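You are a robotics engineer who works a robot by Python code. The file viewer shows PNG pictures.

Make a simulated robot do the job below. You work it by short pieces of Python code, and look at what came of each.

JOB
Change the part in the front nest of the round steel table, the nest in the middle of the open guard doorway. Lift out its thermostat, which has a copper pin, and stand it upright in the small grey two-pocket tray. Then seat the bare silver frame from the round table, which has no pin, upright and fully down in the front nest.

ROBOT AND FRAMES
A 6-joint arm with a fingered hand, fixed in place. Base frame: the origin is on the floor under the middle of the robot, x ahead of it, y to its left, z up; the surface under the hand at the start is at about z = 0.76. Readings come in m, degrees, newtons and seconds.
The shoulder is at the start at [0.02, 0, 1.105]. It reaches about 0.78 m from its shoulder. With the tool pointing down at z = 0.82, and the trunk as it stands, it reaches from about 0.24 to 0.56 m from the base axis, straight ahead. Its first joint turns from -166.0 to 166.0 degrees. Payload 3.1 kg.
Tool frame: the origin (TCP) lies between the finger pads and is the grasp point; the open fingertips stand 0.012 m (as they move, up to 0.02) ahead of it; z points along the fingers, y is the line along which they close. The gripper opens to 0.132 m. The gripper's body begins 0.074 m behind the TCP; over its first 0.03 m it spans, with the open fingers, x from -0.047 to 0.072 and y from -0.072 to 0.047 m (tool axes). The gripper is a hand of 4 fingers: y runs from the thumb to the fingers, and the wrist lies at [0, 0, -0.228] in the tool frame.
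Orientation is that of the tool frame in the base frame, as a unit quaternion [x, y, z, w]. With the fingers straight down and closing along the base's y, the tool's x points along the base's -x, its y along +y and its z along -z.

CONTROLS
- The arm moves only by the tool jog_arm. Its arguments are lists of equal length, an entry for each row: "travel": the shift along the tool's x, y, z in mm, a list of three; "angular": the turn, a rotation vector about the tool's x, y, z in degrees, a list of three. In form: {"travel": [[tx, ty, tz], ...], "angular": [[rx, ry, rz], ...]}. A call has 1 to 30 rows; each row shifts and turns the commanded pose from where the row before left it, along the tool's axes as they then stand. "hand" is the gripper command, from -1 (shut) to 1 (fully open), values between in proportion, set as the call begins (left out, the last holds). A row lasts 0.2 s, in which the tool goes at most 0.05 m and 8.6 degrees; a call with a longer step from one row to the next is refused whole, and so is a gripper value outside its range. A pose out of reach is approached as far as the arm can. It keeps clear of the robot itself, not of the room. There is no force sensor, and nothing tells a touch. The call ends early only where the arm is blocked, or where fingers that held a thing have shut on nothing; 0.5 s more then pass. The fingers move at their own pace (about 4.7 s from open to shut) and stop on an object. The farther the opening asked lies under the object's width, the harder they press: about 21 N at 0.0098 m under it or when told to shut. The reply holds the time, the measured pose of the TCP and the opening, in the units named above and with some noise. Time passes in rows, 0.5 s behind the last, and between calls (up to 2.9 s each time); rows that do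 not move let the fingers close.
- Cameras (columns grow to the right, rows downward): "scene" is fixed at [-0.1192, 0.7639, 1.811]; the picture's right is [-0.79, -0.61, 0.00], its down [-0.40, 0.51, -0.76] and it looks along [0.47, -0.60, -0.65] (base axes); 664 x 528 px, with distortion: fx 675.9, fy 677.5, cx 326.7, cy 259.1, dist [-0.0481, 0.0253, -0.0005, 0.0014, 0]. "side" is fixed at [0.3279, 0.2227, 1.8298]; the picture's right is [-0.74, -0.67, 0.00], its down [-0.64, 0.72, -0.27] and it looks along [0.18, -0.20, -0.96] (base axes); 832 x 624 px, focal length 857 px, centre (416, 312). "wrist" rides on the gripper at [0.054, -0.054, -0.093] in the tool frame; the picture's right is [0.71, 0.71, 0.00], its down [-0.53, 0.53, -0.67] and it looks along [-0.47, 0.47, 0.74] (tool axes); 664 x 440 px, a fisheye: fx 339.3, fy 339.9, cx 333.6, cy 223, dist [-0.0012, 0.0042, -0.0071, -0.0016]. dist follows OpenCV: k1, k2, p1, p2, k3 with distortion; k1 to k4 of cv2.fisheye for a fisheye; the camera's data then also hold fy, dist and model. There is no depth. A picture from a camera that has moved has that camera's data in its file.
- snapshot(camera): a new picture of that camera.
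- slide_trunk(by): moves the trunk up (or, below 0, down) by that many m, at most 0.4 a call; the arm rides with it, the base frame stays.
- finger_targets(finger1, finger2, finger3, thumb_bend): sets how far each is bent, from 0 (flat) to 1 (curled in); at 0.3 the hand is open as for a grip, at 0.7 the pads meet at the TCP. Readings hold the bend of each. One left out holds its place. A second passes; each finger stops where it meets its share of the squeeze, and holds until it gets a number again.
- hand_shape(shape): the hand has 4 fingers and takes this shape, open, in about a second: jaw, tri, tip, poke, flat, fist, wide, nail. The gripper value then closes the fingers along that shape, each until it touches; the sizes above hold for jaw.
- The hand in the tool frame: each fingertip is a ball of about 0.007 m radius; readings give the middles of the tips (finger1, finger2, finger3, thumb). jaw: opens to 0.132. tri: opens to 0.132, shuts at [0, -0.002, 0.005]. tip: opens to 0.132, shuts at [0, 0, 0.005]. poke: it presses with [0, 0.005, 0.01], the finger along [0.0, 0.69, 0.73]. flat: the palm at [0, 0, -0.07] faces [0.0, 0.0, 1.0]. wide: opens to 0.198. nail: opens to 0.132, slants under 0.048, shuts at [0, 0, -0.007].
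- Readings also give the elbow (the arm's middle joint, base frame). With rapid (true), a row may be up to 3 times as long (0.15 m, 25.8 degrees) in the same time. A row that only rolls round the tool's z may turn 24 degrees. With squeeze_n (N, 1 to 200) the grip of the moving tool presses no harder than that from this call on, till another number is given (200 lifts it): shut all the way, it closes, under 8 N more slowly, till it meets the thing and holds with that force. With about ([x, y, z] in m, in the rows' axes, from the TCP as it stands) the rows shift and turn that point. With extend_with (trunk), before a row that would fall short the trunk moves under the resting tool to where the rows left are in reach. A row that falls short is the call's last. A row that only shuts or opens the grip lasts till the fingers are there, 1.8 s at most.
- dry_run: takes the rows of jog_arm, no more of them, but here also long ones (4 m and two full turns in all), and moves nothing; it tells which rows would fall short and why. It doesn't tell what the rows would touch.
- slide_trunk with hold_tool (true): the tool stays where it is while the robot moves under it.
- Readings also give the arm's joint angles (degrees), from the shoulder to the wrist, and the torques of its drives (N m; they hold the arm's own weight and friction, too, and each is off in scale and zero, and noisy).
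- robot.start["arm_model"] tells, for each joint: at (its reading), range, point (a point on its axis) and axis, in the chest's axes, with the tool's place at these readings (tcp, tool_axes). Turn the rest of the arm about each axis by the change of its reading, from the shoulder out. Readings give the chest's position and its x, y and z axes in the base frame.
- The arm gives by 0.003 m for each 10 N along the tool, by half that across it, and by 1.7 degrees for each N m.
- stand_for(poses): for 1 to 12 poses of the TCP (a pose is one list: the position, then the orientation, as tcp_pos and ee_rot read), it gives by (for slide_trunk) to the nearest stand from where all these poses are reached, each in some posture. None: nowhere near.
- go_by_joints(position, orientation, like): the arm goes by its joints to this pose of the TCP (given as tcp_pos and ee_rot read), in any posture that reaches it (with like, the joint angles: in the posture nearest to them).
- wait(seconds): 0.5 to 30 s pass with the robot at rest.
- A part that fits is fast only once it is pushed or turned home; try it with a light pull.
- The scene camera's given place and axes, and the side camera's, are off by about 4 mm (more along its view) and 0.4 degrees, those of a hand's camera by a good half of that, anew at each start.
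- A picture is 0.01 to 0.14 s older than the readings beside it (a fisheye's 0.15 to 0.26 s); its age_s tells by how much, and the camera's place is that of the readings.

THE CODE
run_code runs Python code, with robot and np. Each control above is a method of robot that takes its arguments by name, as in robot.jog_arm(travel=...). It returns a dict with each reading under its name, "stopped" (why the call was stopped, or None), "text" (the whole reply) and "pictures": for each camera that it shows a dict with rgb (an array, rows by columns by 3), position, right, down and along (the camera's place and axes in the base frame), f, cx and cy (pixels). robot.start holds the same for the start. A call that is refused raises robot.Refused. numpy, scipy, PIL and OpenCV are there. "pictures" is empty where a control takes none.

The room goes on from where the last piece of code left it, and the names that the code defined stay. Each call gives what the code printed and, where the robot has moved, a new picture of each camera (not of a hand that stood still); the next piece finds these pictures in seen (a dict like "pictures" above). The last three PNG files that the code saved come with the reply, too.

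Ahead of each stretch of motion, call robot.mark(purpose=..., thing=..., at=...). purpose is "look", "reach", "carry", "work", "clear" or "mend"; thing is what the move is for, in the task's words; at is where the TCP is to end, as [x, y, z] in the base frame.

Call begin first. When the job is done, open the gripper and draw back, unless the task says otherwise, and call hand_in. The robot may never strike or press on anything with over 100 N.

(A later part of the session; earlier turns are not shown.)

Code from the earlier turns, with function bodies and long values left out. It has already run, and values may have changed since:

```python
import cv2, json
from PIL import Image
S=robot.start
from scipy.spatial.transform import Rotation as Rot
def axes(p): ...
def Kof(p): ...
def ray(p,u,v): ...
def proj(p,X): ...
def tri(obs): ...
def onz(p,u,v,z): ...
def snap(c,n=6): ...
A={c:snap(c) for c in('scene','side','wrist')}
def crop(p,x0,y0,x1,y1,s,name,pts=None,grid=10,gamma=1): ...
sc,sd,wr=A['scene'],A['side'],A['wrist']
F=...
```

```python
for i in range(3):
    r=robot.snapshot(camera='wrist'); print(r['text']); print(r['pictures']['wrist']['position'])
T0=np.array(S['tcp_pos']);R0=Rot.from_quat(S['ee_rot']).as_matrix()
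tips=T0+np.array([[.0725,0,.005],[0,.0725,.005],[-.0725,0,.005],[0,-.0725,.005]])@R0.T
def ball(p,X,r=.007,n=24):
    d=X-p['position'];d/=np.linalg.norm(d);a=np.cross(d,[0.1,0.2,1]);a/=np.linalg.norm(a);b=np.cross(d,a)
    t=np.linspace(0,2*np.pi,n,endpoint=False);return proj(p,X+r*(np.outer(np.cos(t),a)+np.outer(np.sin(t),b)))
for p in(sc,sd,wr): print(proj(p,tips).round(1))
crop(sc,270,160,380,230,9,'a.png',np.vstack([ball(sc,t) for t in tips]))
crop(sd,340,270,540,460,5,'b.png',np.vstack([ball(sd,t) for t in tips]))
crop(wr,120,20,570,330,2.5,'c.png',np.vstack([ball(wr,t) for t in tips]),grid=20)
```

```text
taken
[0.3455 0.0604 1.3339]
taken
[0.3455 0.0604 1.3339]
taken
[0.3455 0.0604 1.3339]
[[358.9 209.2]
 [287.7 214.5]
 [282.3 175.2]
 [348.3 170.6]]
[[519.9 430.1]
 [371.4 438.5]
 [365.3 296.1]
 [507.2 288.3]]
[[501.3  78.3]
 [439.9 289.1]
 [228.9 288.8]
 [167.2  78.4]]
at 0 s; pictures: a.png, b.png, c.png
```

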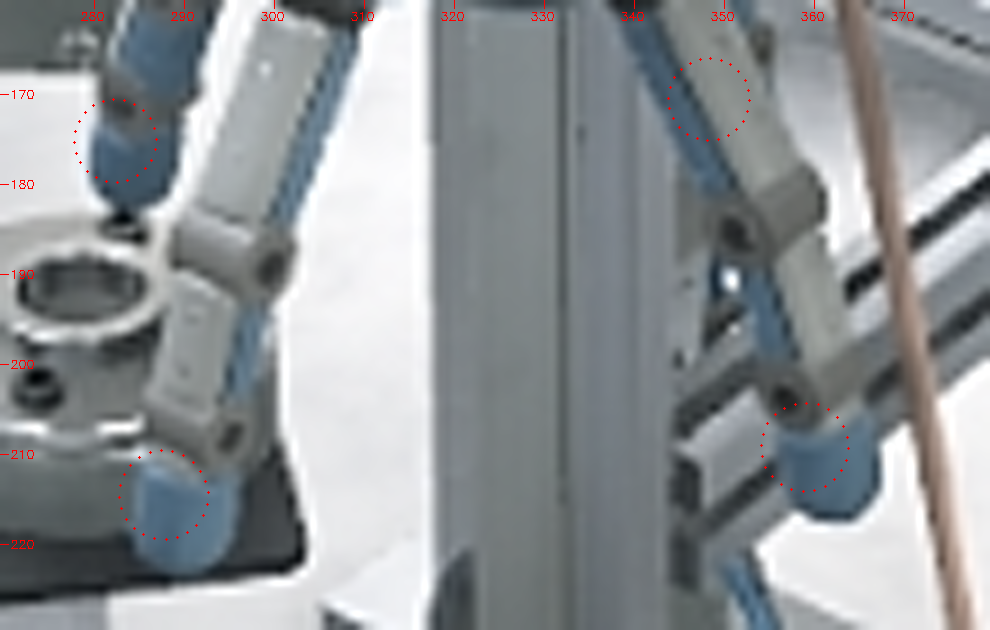

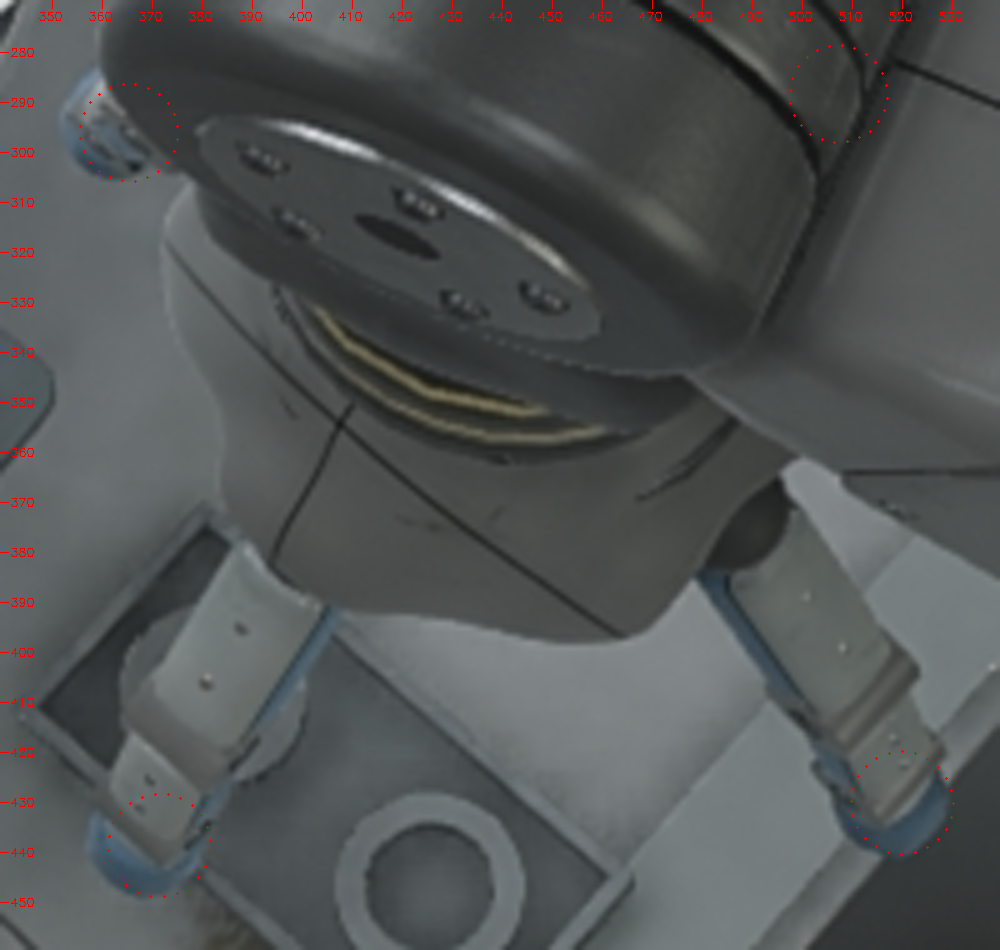

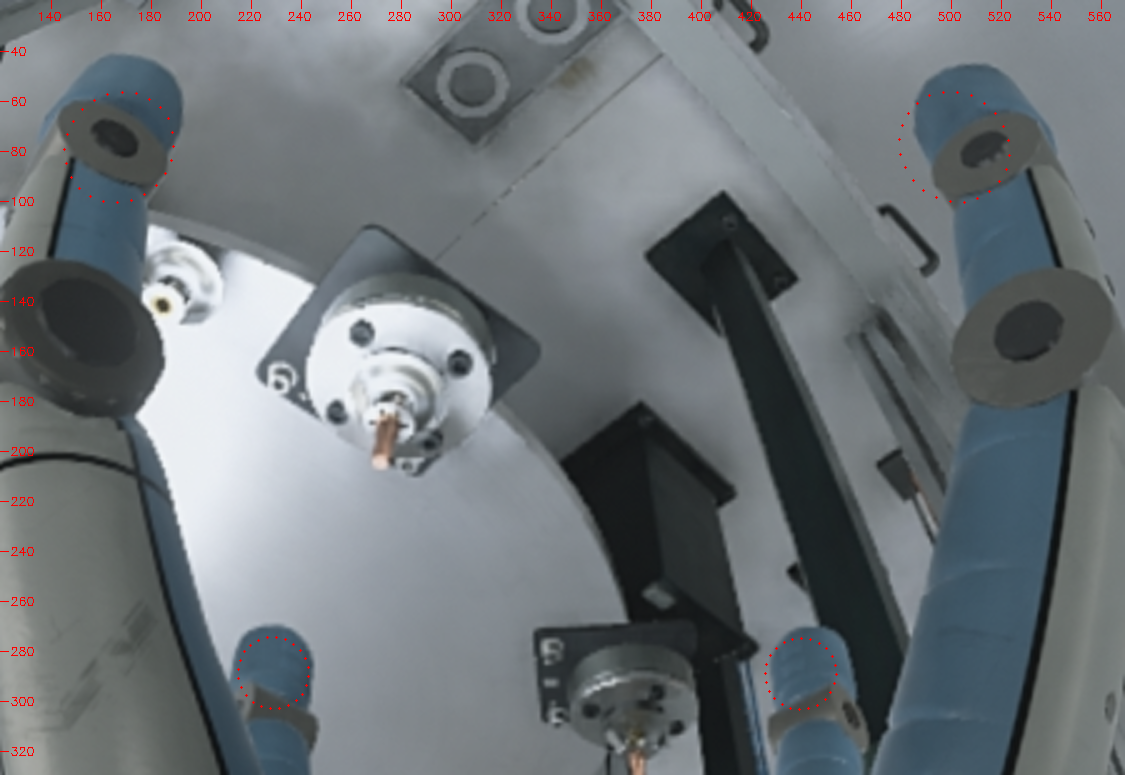

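```python
print('cam in tool',R0.T@(wr['position']-T0), (axes(wr)@R0).round(4))
print('frame flange',tri([(sc,258.7,260.3),(sd,326.0,253.8)]))
print('th flange',tri([(sc,235,288),(sd,280.3,352.3)]), tri([(sc,235,288),(sd,280.3,352.3),(wr,278.6,178)]))
print('th topdisc',tri([(sc,233.8,278.7),(sd,276,347.3)]))
print('nest top',tri([(sc,236.5,292.5),(sd,281,354.8)]))
print('plate/table edge',tri([(sc,260,286),(sd,319,318.5)]))
def tool_R(az,lean,yaw):
    # yaw: azimuth (deg) of tool -x ; lean: fingers lean outward along azimuth az
    Rd=Rot.from_euler('z',yaw,degrees=True)*Rot.from_quat([0,1,0,0])
    a=np.radians(az); ax=np.array([np.sin(a),-np.cos(a),0])
    return Rot.from_rotvec(ax*np.radians(lean))*Rd
for nm,X,az in(('nest',[.5522,.1718,1.015],17.8),('frame',[.6023,.0578,.975],5.6)):
    for lean in(0,2,3,4,6,8,10,12,15):
        R=tool_R(az,lean,az)
        r=robot.stand_for(poses=[list(X)+list(R.as_quat())])
        print(nm,lean,r['text'])
```

```text
cam in tool [ 0.05519131 -0.05470831 -0.09079962] [[ 0.7056  0.7086  0.0041]
 [-0.5254  0.5271 -0.668 ]
 [-0.4754  0.4691  0.7443]]
frame flange (array([0.6027, 0.0572, 0.9597]), [np.float64(2.4), np.float64(2.4)])
th flange (array([0.5536, 0.1699, 0.9966]), [np.float64(2.3), np.float64(2.3)]) (array([0.5517, 0.1721, 1.0011]), [np.float64(3.2), np.float64(2.5), np.float64(1.8)])
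th topdisc (array([0.5538, 0.1703, 1.019 ]), [np.float64(2.6), np.float64(2.6)])
nest top (array([0.553 , 0.1698, 0.9861]), [np.float64(3.6), np.float64(3.6)])
plate/table edge (array([0.5556, 0.1117, 0.9586]), [np.float64(6.6), np.float64(6.6)])
nest 0 by: None
nest 2 by: None
nest 3 by: None
nest 4 by: None
nest 6 by: None
nest 8 by: None
nest 10 by: 0.1
nest 12 by: 0.1
nest 15 by: 0.1
frame 0 by: None
frame 2 by: None
frame 3 by: None
frame 4 by: None
frame 6 by: None
frame 8 by: None
frame 10 by: None
frame 12 by: None
frame 15 by: None
at 0 s; pictures: scene, wrist, side
```

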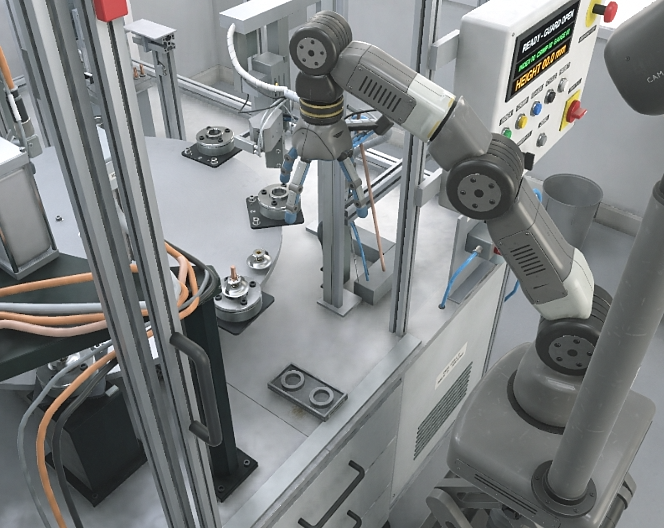

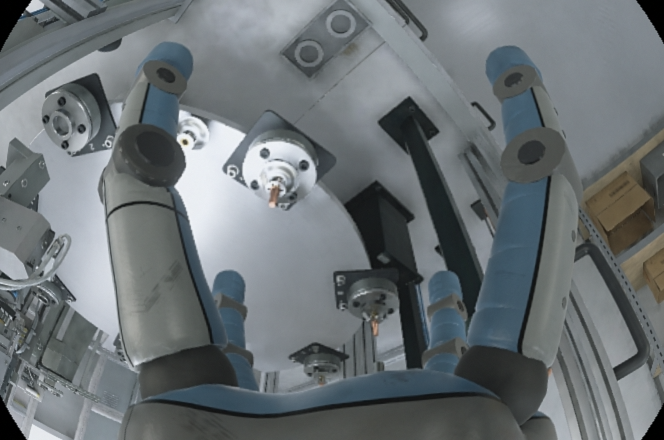

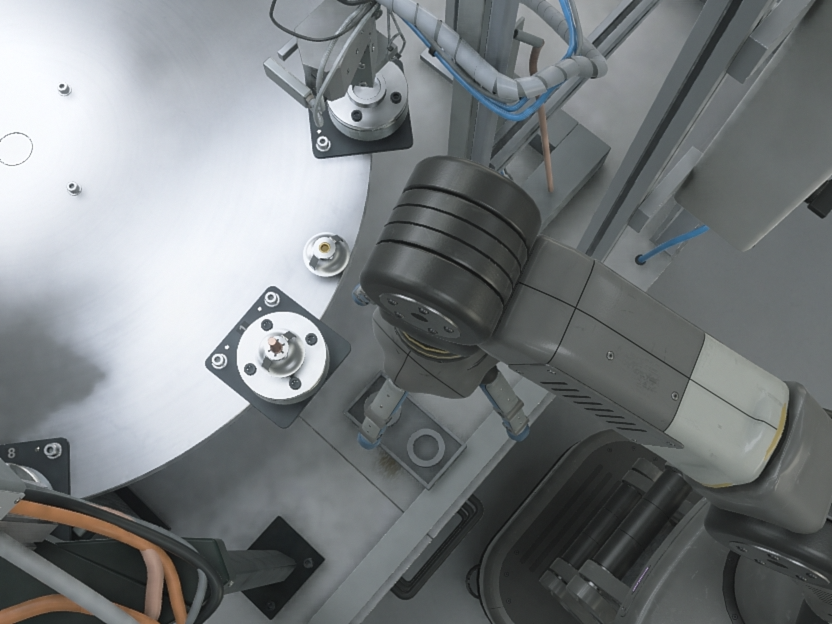

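```python
cmdP=np.array([0.400,0.115,1.243]); cmdR=Rot.from_quat([0,1,0,0])
def rows_from(poses,P=None,R=None):
    P=cmdP if P is None else P; R=cmdR if R is None else R
    tr=[];an=[]
    for p,q in poses:
        p=np.array(p,float)
        tr.append((R.inv().apply(p-P)*1000).tolist()); an.append((R.inv()*q).as_rotvec(degrees=True).tolist()); P,R=p,q
    return tr,an
def dry(poses):
    tr,an=rows_from(poses); return robot.dry_run(travel=tr,angular=an)['text']
for x in(.55,.56,.563,.566,.568,.57,.573,.576,.58):
    print(x,dry([([x,0,.877],tool_R(0,0,0))]))
for lean in(0,4,8,12):
    print(lean,dry([([.5522,.1718,1.015],tool_R(17.8,lean,17.8))]))
for lean in(0,8,12,16):
    print(lean,dry([([.6023,.0578,.975],tool_R(5.6,lean,5.6))]))
```

```text
0.55 every row is in reach
fingertips at the last pose, as now bent (base frame): [[0.478, -0.001, 0.873], [0.55, 0.07, 0.873], [0.622, -0.002, 0.873], [0.55, -0.075, 0.873]]
0.56 every row is in reach
fingertips at the last pose, as now bent (base frame): [[0.488, -0.002, 0.873], [0.56, 0.07, 0.873], [0.632, -0.002, 0.873], [0.56, -0.075, 0.873]]
0.563 every row is in reach
fingertips at the last pose, as now bent (base frame): [[0.491, -0.002, 0.873], [0.563, 0.07, 0.873], [0.635, -0.002, 0.873], [0.563, -0.075, 0.873]]
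0.566 every row is in reach
fingertips at the last pose, as now bent (base frame): [[0.494, -0.002, 0.873], [0.566, 0.07, 0.873], [0.638, -0.002, 0.873], [0.566, -0.075, 0.873]]
0.568 every row is in reach
fingertips at the last pose, as now bent (base frame): [[0.496, -0.002, 0.873], [0.568, 0.07, 0.873], [0.64, -0.002, 0.873], [0.568, -0.075, 0.873]]
0.57 every row is in reach
fingertips at the last pose, as now bent (base frame): [[0.498, -0.002, 0.873], [0.57, 0.07, 0.873], [0.642, -0.002, 0.873], [0.57, -0.075, 0.873]]
0.573 would fall short: row 1 (row 1: the arm is stretched; short by 0.005 m and 0.0 degrees; no clear posture reaches the last pose from here; it does with the tool turned by [0.0, -15.0, 0.0] degrees about the base axes; with extend_with the robot looks for a place from which the rows are in reach)
fingertips at the last pose, as now bent (base frame): [[0.501, -0.002, 0.873], [0.573, 0.07, 0.873], [0.645, -0.002, 0.873], [0.573, -0.075, 0.873]]
0.576 would fall short: row 1 (row 1: the arm is stretched; short by 0.014 m and 0.0 degrees; no clear posture reaches the last pose from here; it does with the tool turned by [0.0, -15.0, 0.0] degrees about the base axes; with extend_with the robot looks for a place from which the rows are in reach)
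fingertips at the last pose, as now bent (base frame): [[0.504, -0.002, 0.873], [0.576, 0.07, 0.873], [0.648, -0.002, 0.873], [0.576, -0.075, 0.873]]
0.58 would fall short: row 1 (row 1: the arm is stretched; short by 0.024 m and 0.0 degrees; no clear posture reaches the last pose from here; it does with the tool turned by [0.0, -15.0, 0.0] degrees about the base axes; with extend_with the robot looks for a place from which the rows are in reach)
fingertips at the last pose, as now bent (base frame): [[0.508, -0.002, 0.873], [0.58, 0.07, 0.873], [0.652, -0.002, 0.873], [0.58, -0.075, 0.873]]
0 would fall short: row 1 (row 1: the arm is stretched; short by 0.084 m and 5.0 degrees; no clear posture reaches the last pose from here; it does with the tool turned by [27.0, -14.0, 0.0] degrees about the base axes; with extend_with the robot looks for a place from which the rows are in reach)
fingertips at the last pose, as now bent (base frame): [[0.484, 0.148, 1.011], [0.53, 0.239, 1.011], [0.621, 0.192, 1.011], [0.574, 0.101, 1.011]]
4 would fall short: row 1 (row 1: the arm is stretched; short by 0.035 m and 2.0 degrees; the last pose is in reach with the trunk moved by 0.05 m; with extend_with the robot looks for a place from which the rows are in reach)
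fingertips at the last pose, as now bent (base frame): [[0.484, 0.148, 1.006], [0.53, 0.239, 1.011], [0.621, 0.192, 1.016], [0.575, 0.101, 1.011]]
8 every row is in reach
fingertips at the last pose, as now bent (base frame): [[0.485, 0.149, 1.001], [0.531, 0.239, 1.011], [0.621, 0.192, 1.021], [0.575, 0.101, 1.011]]
12 every row is in reach
fingertips at the last pose, as now bent (base frame): [[0.486, 0.149, 0.996], [0.531, 0.239, 1.011], [0.62, 0.192, 1.026], [0.575, 0.101, 1.011]]
0 would fall short: row 1 (row 1: the arm is stretched; short by 0.125 m and 2.0 degrees; no clear posture reaches the last pose from here; it does with the tool turned by [3.0, -30.0, 0.0] degrees about the base axes; with extend_with the robot looks for a place from which the rows are in reach)
fingertips at the last pose, as now bent (base frame): [[0.531, 0.049, 0.971], [0.595, 0.128, 0.971], [0.674, 0.063, 0.971], [0.609, -0.016, 0.971]]
8 would fall short: row 1 (row 1: the arm is stretched; short by 0.036 m and 1.0 degrees; no clear posture reaches the last pose from here; it does with the tool turned by [1.0, -15.0, 0.0] degrees about the base axes; with extend_with the robot looks for a place from which the rows are in reach)
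fingertips at the last pose, as now bent (base frame): [[0.532, 0.049, 0.961], [0.596, 0.128, 0.971], [0.674, 0.063, 0.981], [0.61, -0.016, 0.971]]
12 every row is in reach
fingertips at the last pose, as now bent (base frame): [[0.533, 0.049, 0.956], [0.596, 0.128, 0.971], [0.673, 0.063, 0.986], [0.61, -0.016, 0.971]]
16 every row is in reach
fingertips at the last pose, as now bent (base frame): [[0.535, 0.05, 0.951], [0.597, 0.128, 0.971], [0.672, 0.063, 0.991], [0.611, -0.016, 0.971]]
at 0 s; pictures: scene, wrist, side
```

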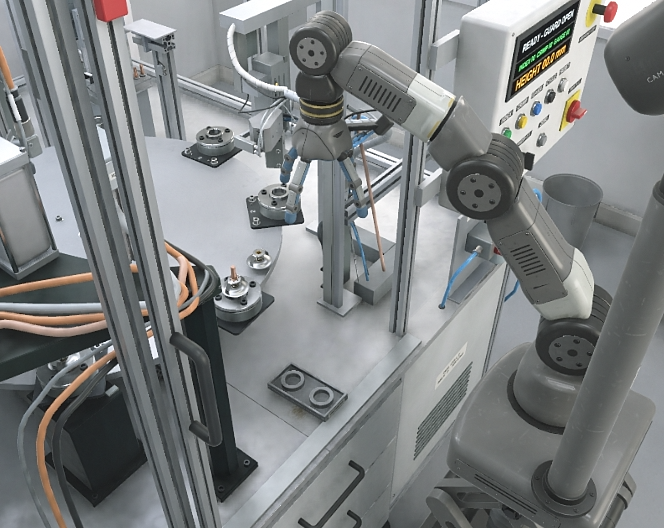

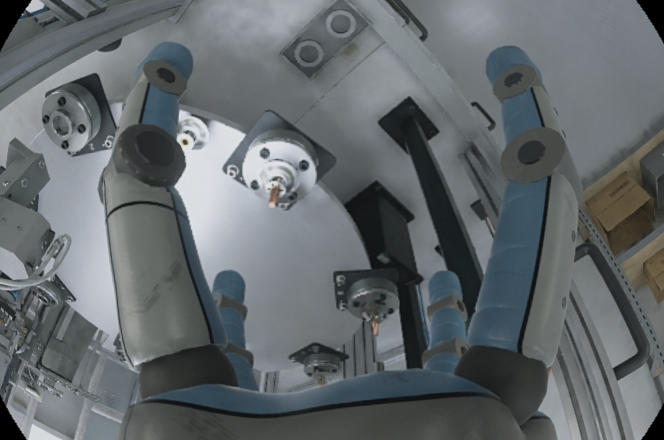

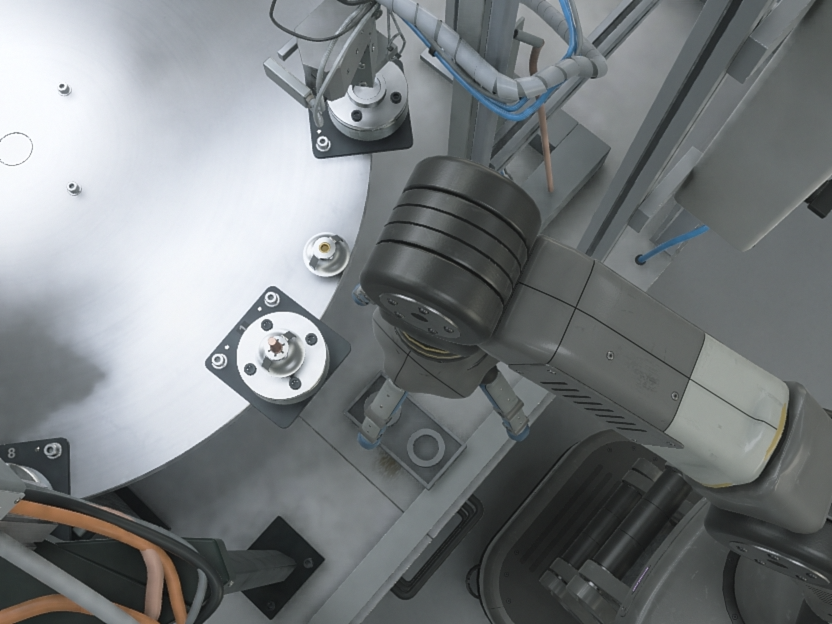

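```python
print('black plate corner',tri([(sc,211,265),(sd,222,541)]))
print('nest plate corners',tri([(sc,274,297.5),(sd,350.5,347),(wr,268.5,110)]),tri([(sc,236.5,333),(sd,284,428),(wr,336,160)]))
print('post base',tri([(sc,343,315),(wr,176,22)]))
print('gauge head low corner',tri([(sc,266.5,167),(sd,351,85)]))
crop(sc,150,230,450,500,3.5,'a.png',grid=20)
crop(sd,300,380,560,620,4,'b.png',grid=20)
crop(wr,260,0,480,140,5,'c.png',grid=20)
```

```text
black plate corner (array([0.4344, 0.3095, 1.2081]), [np.float64(1.2), np.float64(1.2)])
nest plate corners (array([0.5128, 0.1152, 0.9565]), [np.float64(2.8), np.float64(2.9), np.float64(1.1)]) (array([0.5052, 0.2226, 0.9576]), [np.float64(3.2), np.float64(2.8), np.float64(1.2)])
post base (array([ 0.5515, -0.106 ,  0.7328]), [np.float64(34.1), np.float64(34.1)])
gauge head low corner (array([ 0.6666, -0.0564,  1.09  ]), [np.float64(3.2), np.float64(3.2)])
at 0 s; pictures: a.png, b.png, c.png
```

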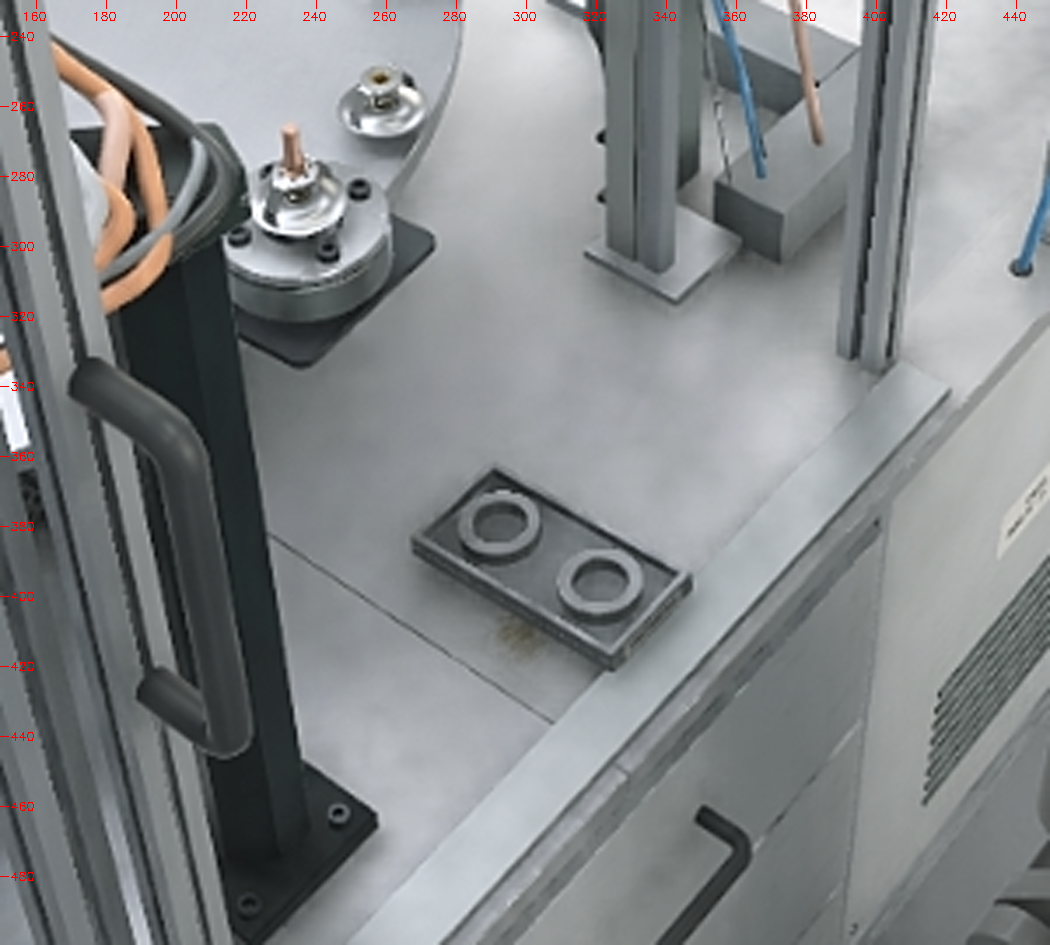

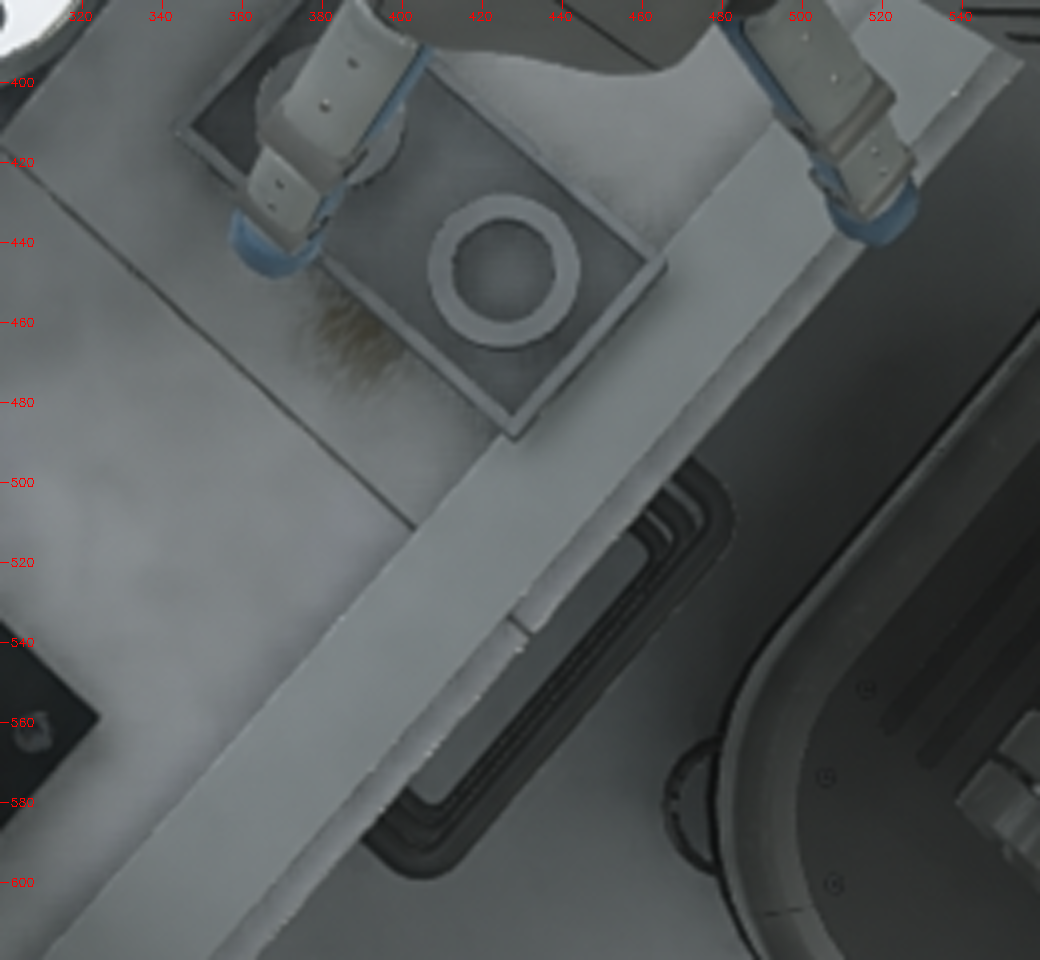

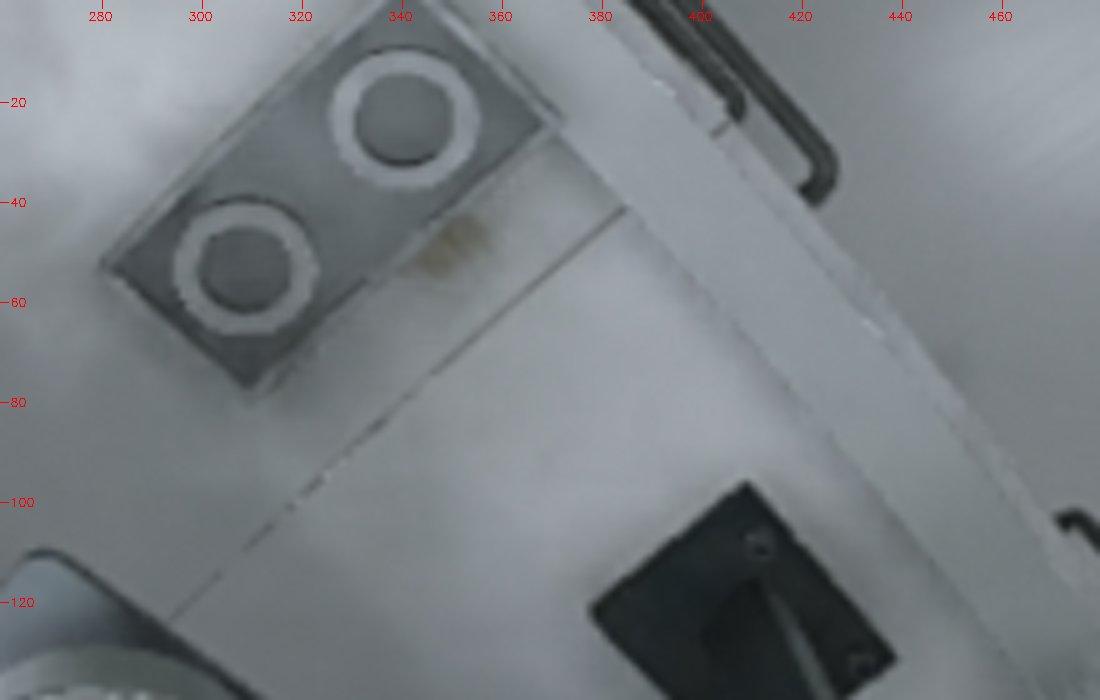

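```python
LOG=[]
def show(r):
    LOG.append({k:v for k,v in r.items() if k!='pictures'})
    print(r['text'])
robot.mark(purpose='reach',thing='thermostat in the front nest',at=[.532,.170,1.10])
r=robot.slide_trunk(by=0.12,hold_tool=True); show(r)
RN=tool_R(-15,6,-60)
print(dry([(cmdP,cmdR)]))
print(dry([([.532,.170,1.10],RN),([.551,.172,1.05],RN),([.551,.172,1.013],RN)]))
```

```text
clock: 2.5
tcp_pos: [0.4012, 0.114, 1.2408]
ee_rot: [-0.001, 1.0, 0.0, -0.001]
opening: 0.1319
shape: jaw
bend: [0.3, 0.3, 0.3, 0.3]
fingertips: [[0.0719, 0.0007, 0.0048], [0.0003, 0.0717, 0.0053], [-0.0719, 0.0001, 0.0047], [0.0005, -0.0732, 0.0046]]
joint angles: [-16.6, 19.6, 0.0, 77.8, 0.0, 82.7, -73.4]
joint torques: [0.45, -11.93, 1.23, -5.41, -0.08, 0.03, 0.15]
elbow: [0.1368, 0.0361, 1.4711]
trunk travel left (down, up): [-0.349, 0.036]
chest position: [0.0012, 0.0013, 1.224]
chest axes: [[1.0, 0.0, -0.0011], [0.0, 1.0, -0.001], [0.0011, 0.001, 1.0]]
every row is in reach
fingertips at the last pose, as now bent (base frame): [[0.328, 0.113, 1.239], [0.4, 0.185, 1.239], [0.472, 0.113, 1.239], [0.4, 0.04, 1.239]]
every row is in reach
fingertips at the last pose, as now bent (base frame): [[0.516, 0.233, 1.004], [0.614, 0.206, 1.014], [0.587, 0.108, 1.014], [0.489, 0.134, 1.004]]
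at 2 s; pictures: scene, wrist, side
```

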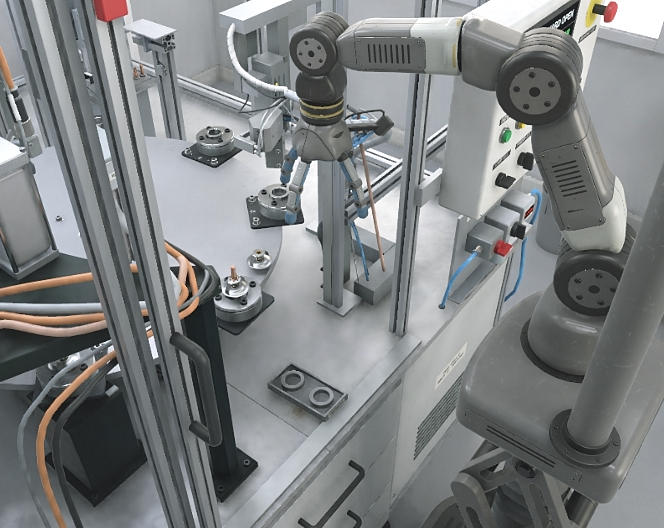

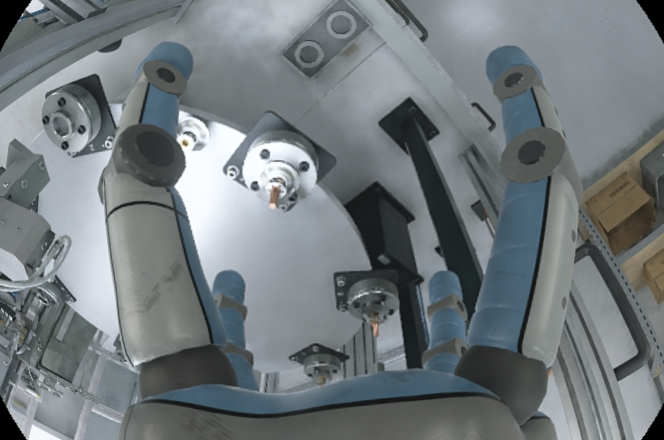

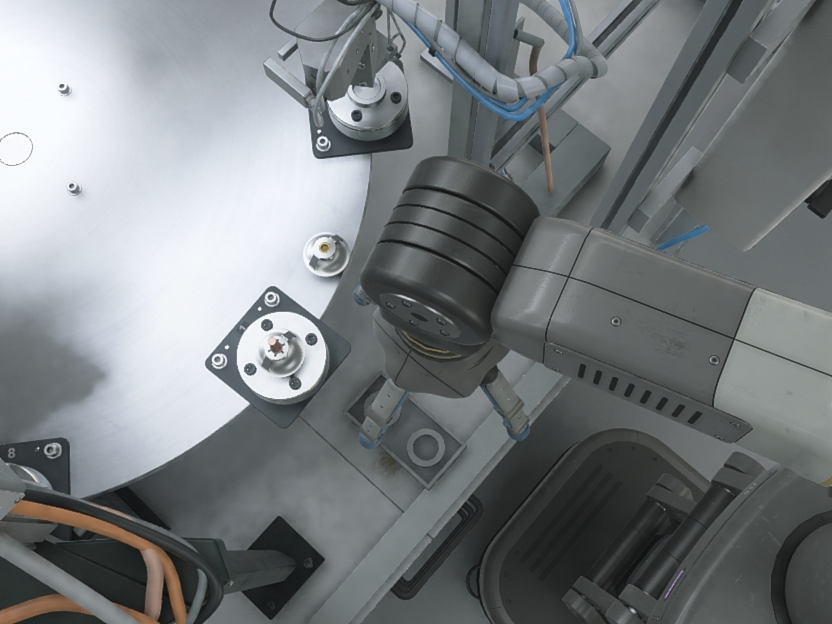

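```python
from scipy.spatial.transform import Slerp
from scipy.interpolate import PchipInterpolator
print(seen['wrist']['position'])
cmdP=np.array([0.4003,0.1135,1.2433])
def plan(wps,step=.03,astep=7.,n=None):
    Ps=[cmdP]+[np.array(w[0],float) for w in wps]; Rs=[cmdR]+[w[1] for w in wps]
    s=[0]
    for i in range(1,len(Ps)):
        s.append(s[-1]+max(np.linalg.norm(Ps[i]-Ps[i-1])/step,np.degrees((Rs[i-1].inv()*Rs[i]).magnitude())/astep,1e-3))
    f=PchipInterpolator(s,np.array(Ps)); sl=Slerp(s,Rot.concatenate(Rs))
    if n is None: n=int(np.ceil(s[-1]))+2
    v=np.minimum(1,np.minimum(np.arange(1,n+1),np.arange(n,0,-1))/3.); u=np.clip(np.cumsum(v)/v.sum()*s[-1],0,s[-1])
    return [(f(x),sl(x)) for x in u]
def run(poses,**kw):
    global cmdP,cmdR,last
    tr,an=rows_from(poses)
    r=robot.jog_arm(travel=tr,angular=an,**kw); cmdP,cmdR=np.array(poses[-1][0],float),poses[-1][1]
    show(r); print('cmd',cmdP.round(4),cmdR.as_quat().round(4),'stopped',r['stopped']); last=r; return r
W=[dict(pic=wr,P=cmdP.copy(),R=cmdR,r=S)]
def look(n=4):
    p=snap('wrist',n); W.append(dict(pic=p,P=cmdP.copy(),R=cmdR,r={k:v for k,v in last.items() if k!='pictures'}))
    print('view',len(W)-1,'cam in cmd tool',cmdR.inv().apply(p['position']-cmdP).round(4)); return p
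robot.mark(purpose='reach',thing='thermostat in the front nest',at=[.535,.170,1.095])
r=run(plan([([.535,.170,1.095],RN)]),hand=0.1)
w1=look()
crop(w1,0,0,664,440,2,'a.png',grid=20)
```

```text
[0.3463 0.0602 1.3341]
clock: 5.8
tcp_pos: [0.5339, 0.1696, 1.0955]
ee_rot: [0.499, 0.865, 0.012, 0.052]
opening: 0.0721
shape: jaw
bend: [0.48, 0.48, 0.48, 0.48]
fingertips: [[0.042, 0.0002, 0.0054], [0.0, 0.0419, 0.0047], [-0.0416, 0.0002, 0.0053], [-0.0001, -0.0428, 0.0055]]
joint angles: [-19.6, 56.9, 0.0, 44.9, -3.7, 73.2, -9.6]
joint torques: [0.42, -16.77, 1.28, -5.17, -0.08, -0.07, 0.12]
elbow: [0.2524, 0.0815, 1.3474]
joints allow a turn about the tool's z of: [180.0, -160.0]
trunk travel left (down, up): [-0.349, 0.036]
chest position: [0.0017, 0.0014, 1.2239]
chest axes: [[1.0, 0.0, -0.0014], [0.0, 1.0, -0.0012], [0.0014, 0.0012, 1.0]]
cmd [0.535 0.17  1.095] [0.4993 0.8648 0.0135 0.0506] stopped None
view 1 cam in cmd tool [ 0.0527 -0.0543 -0.0932]
at 6 s; pictures: scene, wrist, side, a.png
```

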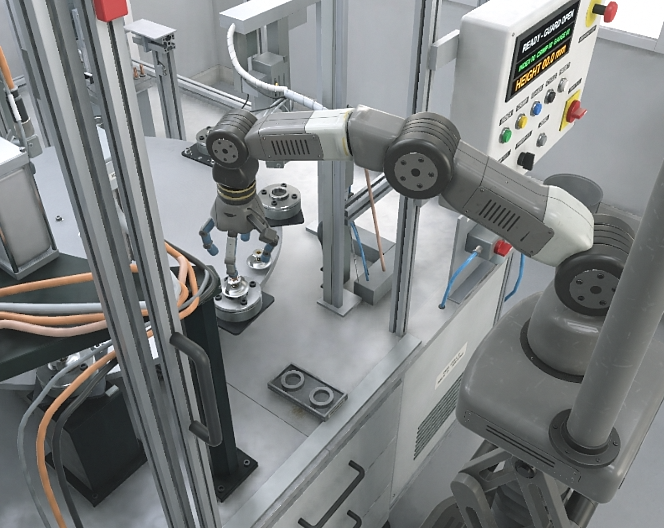

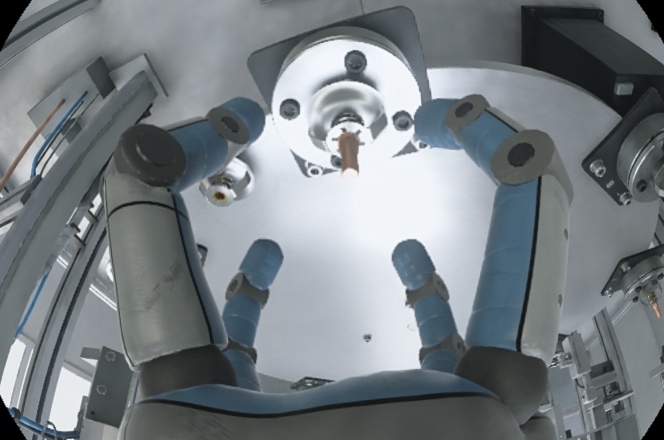

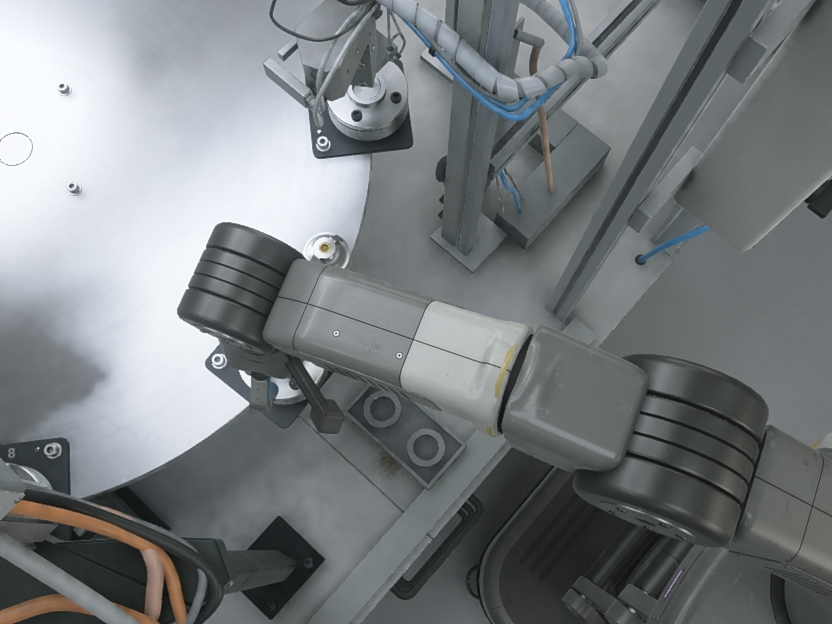

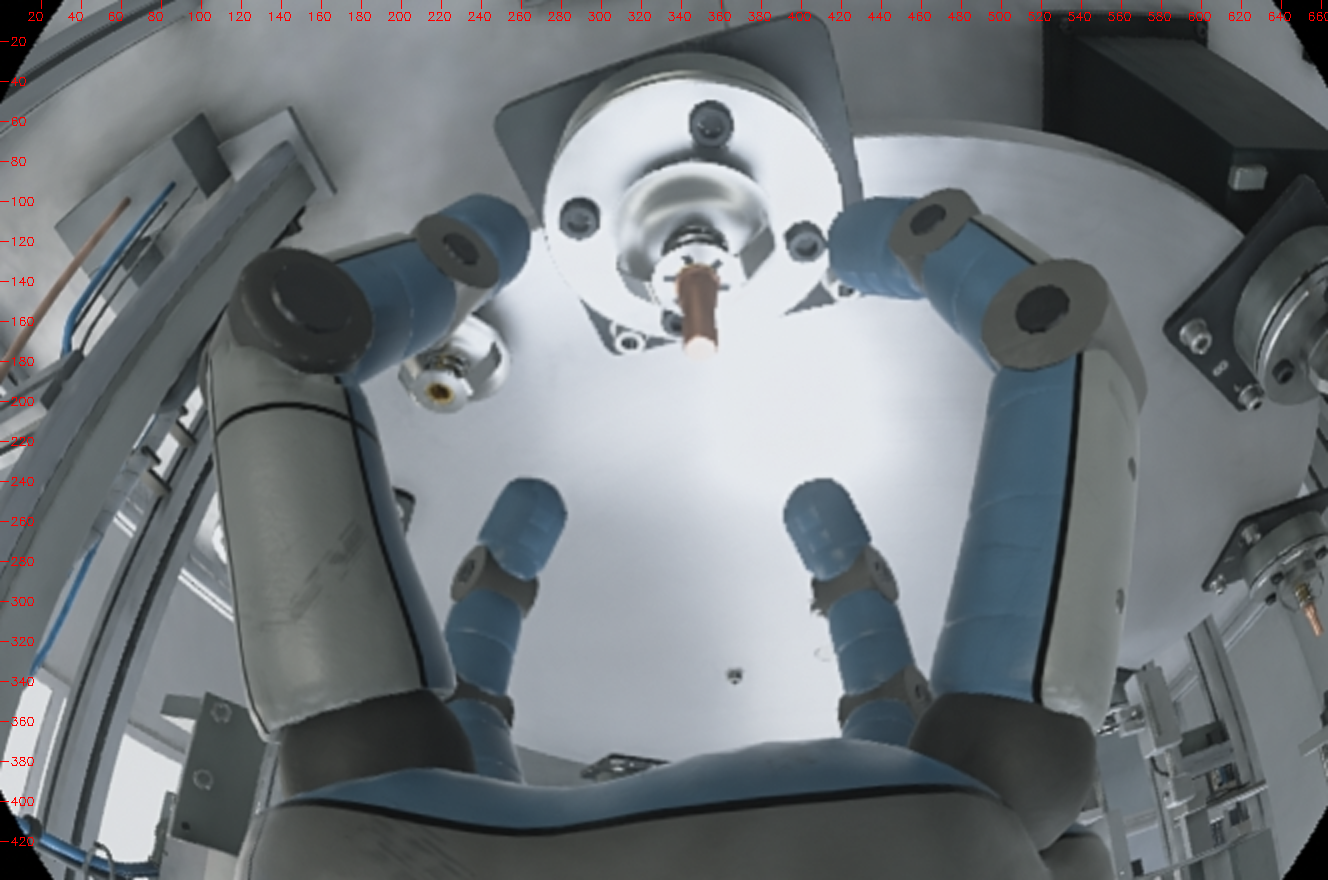

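```python
crop(w1,270,40,430,190,7,'a.png',gamma=2)
crop(w1,190,145,265,215,14,'b.png',gamma=1.5)
crop(w1,570,80,664,330,5,'c.png',gamma=.7)
sd2=snap('side'); sc2=snap('scene')
```

```text
at 6 s; pictures: a.png, b.png, c.png
```

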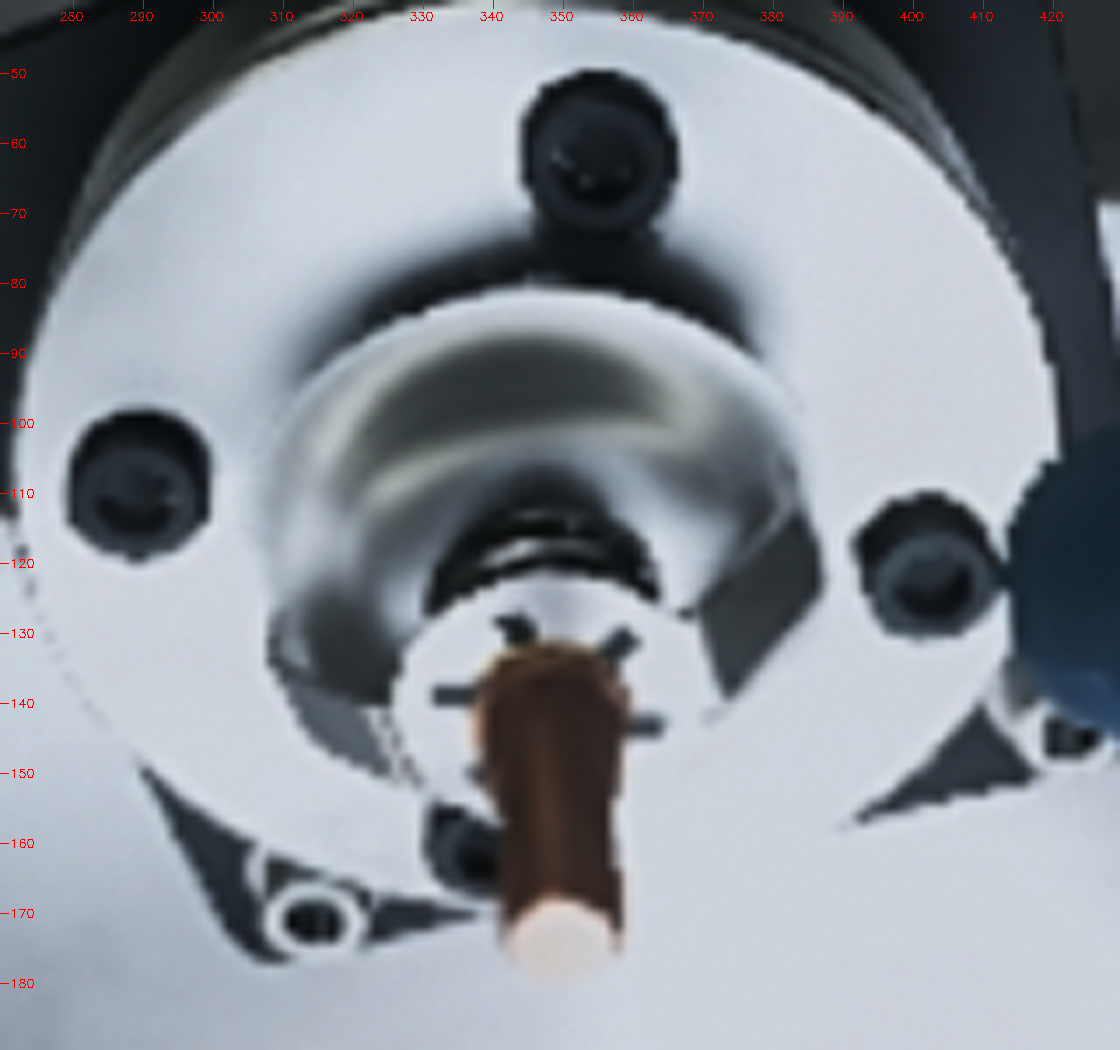

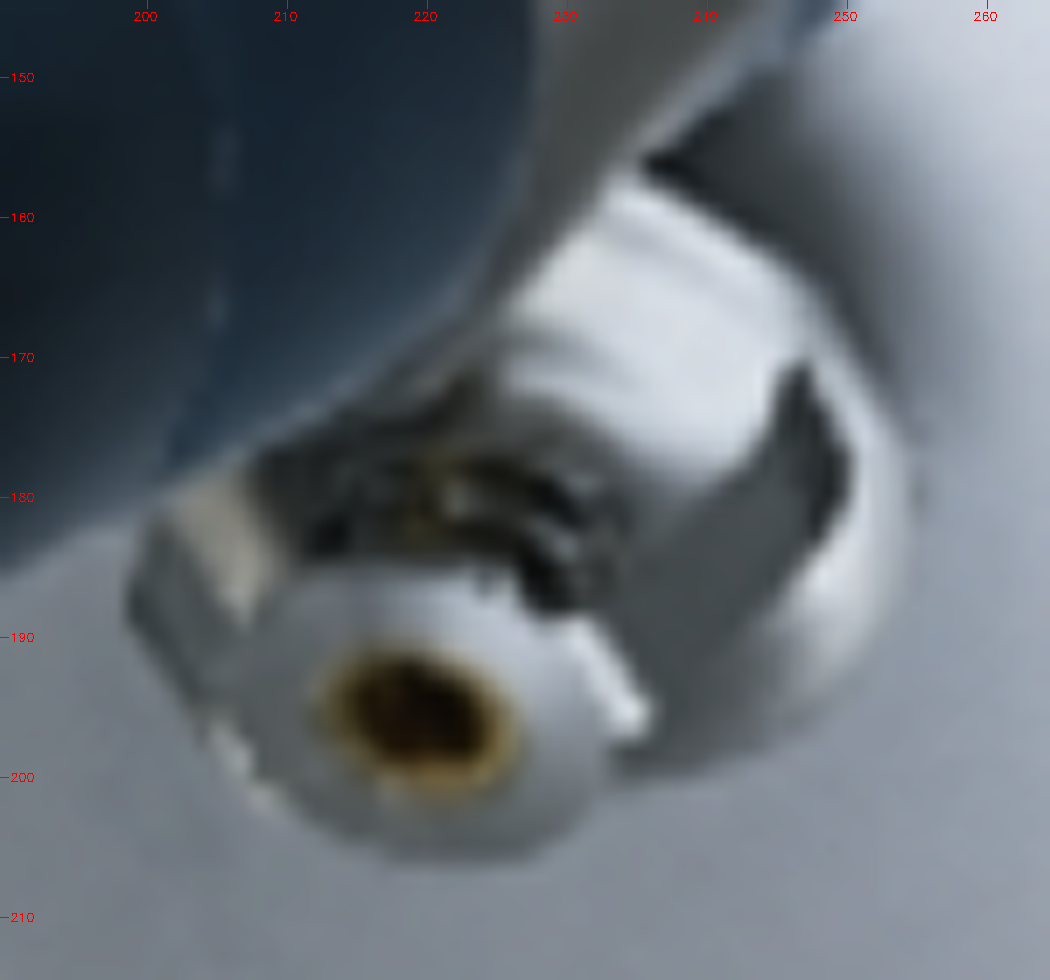

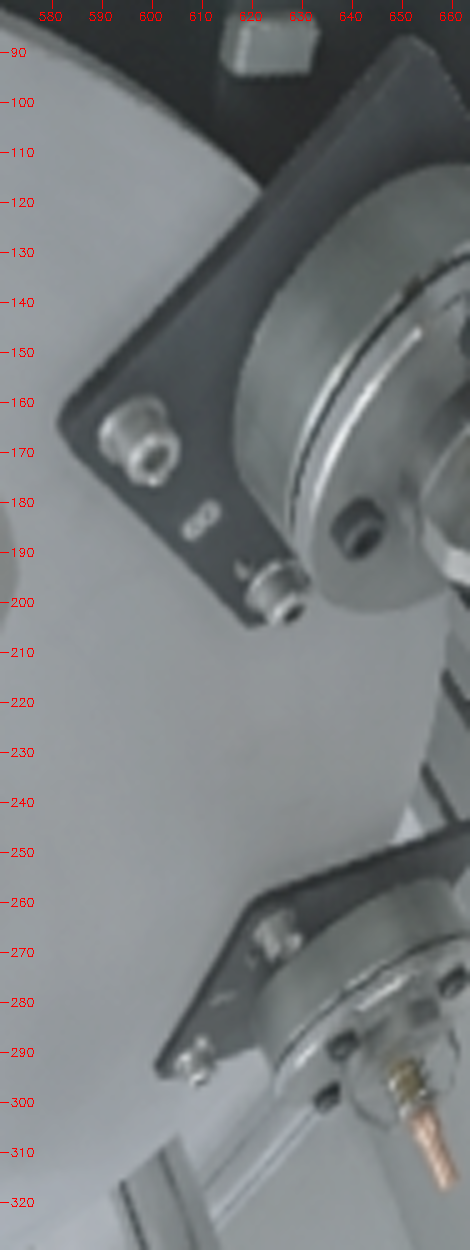

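```python
def tiles(items,name,h=10,s=12,cols=4,gamma=1):
    ims=[]
    for lab,p,u,v in items:
        M=np.array([[1/s,0,u-h],[0,1/s,v-h]])
        im=cv2.warpAffine(p['rgb'],M,(2*h*s+1,2*h*s+1),flags=cv2.INTER_CUBIC|cv2.WARP_INVERSE_MAP)
        im=(255*(im/255.)**gamma).astype(np.uint8)
        c=h*s
        for k in range(-h,h+1,2):
            cv2.circle(im,(c+k*s,c),1,(255,0,0),-1);cv2.circle(im,(c,c+k*s),1,(255,0,0),-1)
        cv2.putText(im,f'{lab} {u:.1f},{v:.1f}',(3,14),0,.45,(0,255,0),1); ims.append(im)
    while len(ims)%cols: ims.append(np.zeros_like(ims[0]))
    Image.fromarray(np.vstack([np.hstack(ims[i:i+cols]) for i in range(0,len(ims),cols)])).save(name)
CAM={'sc':sc2,'sd':sd2,0:wr,1:w1}
PIC={'sc':sc,'sd':sd,0:wr,1:w1}
OBS={k:{c:uv for c,uv in zip(('sc','sd',0),v) if uv} for k,v in F.items() if not k.startswith('tc')}
for k,uv in dict(pin=(349.8,174.2),s1=(289.4,111),s2=(355.3,63.2),s3=(402.6,122.6),s4=(338.5,161.5),b1=(314.8,171),ftop=(219.6,196.1)).items(): OBS[k][1]=uv
OBS['b2']={'sd':(218.5,359.5),0:(282.5,206),1:(422.5,144.8)}
OBS['b8']={'sd':(52,450),0:(338,281.5),1:(600,171)}
OBS['cb']={'sd':(73,188),'sc':(58,217),1:(367.5,338.5)}
it=[(f'{k}/{c}',PIC[c],*uv) for k,o in OBS.items() for c,uv in o.items()]
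print(len(it))
tiles(it[:16],'a.png');tiles(it[16:32],'b.png',h=15,s=8);tiles(it[32:],'c.png')
```

```text
49
at 6 s; pictures: a.png, b.png, c.png
```

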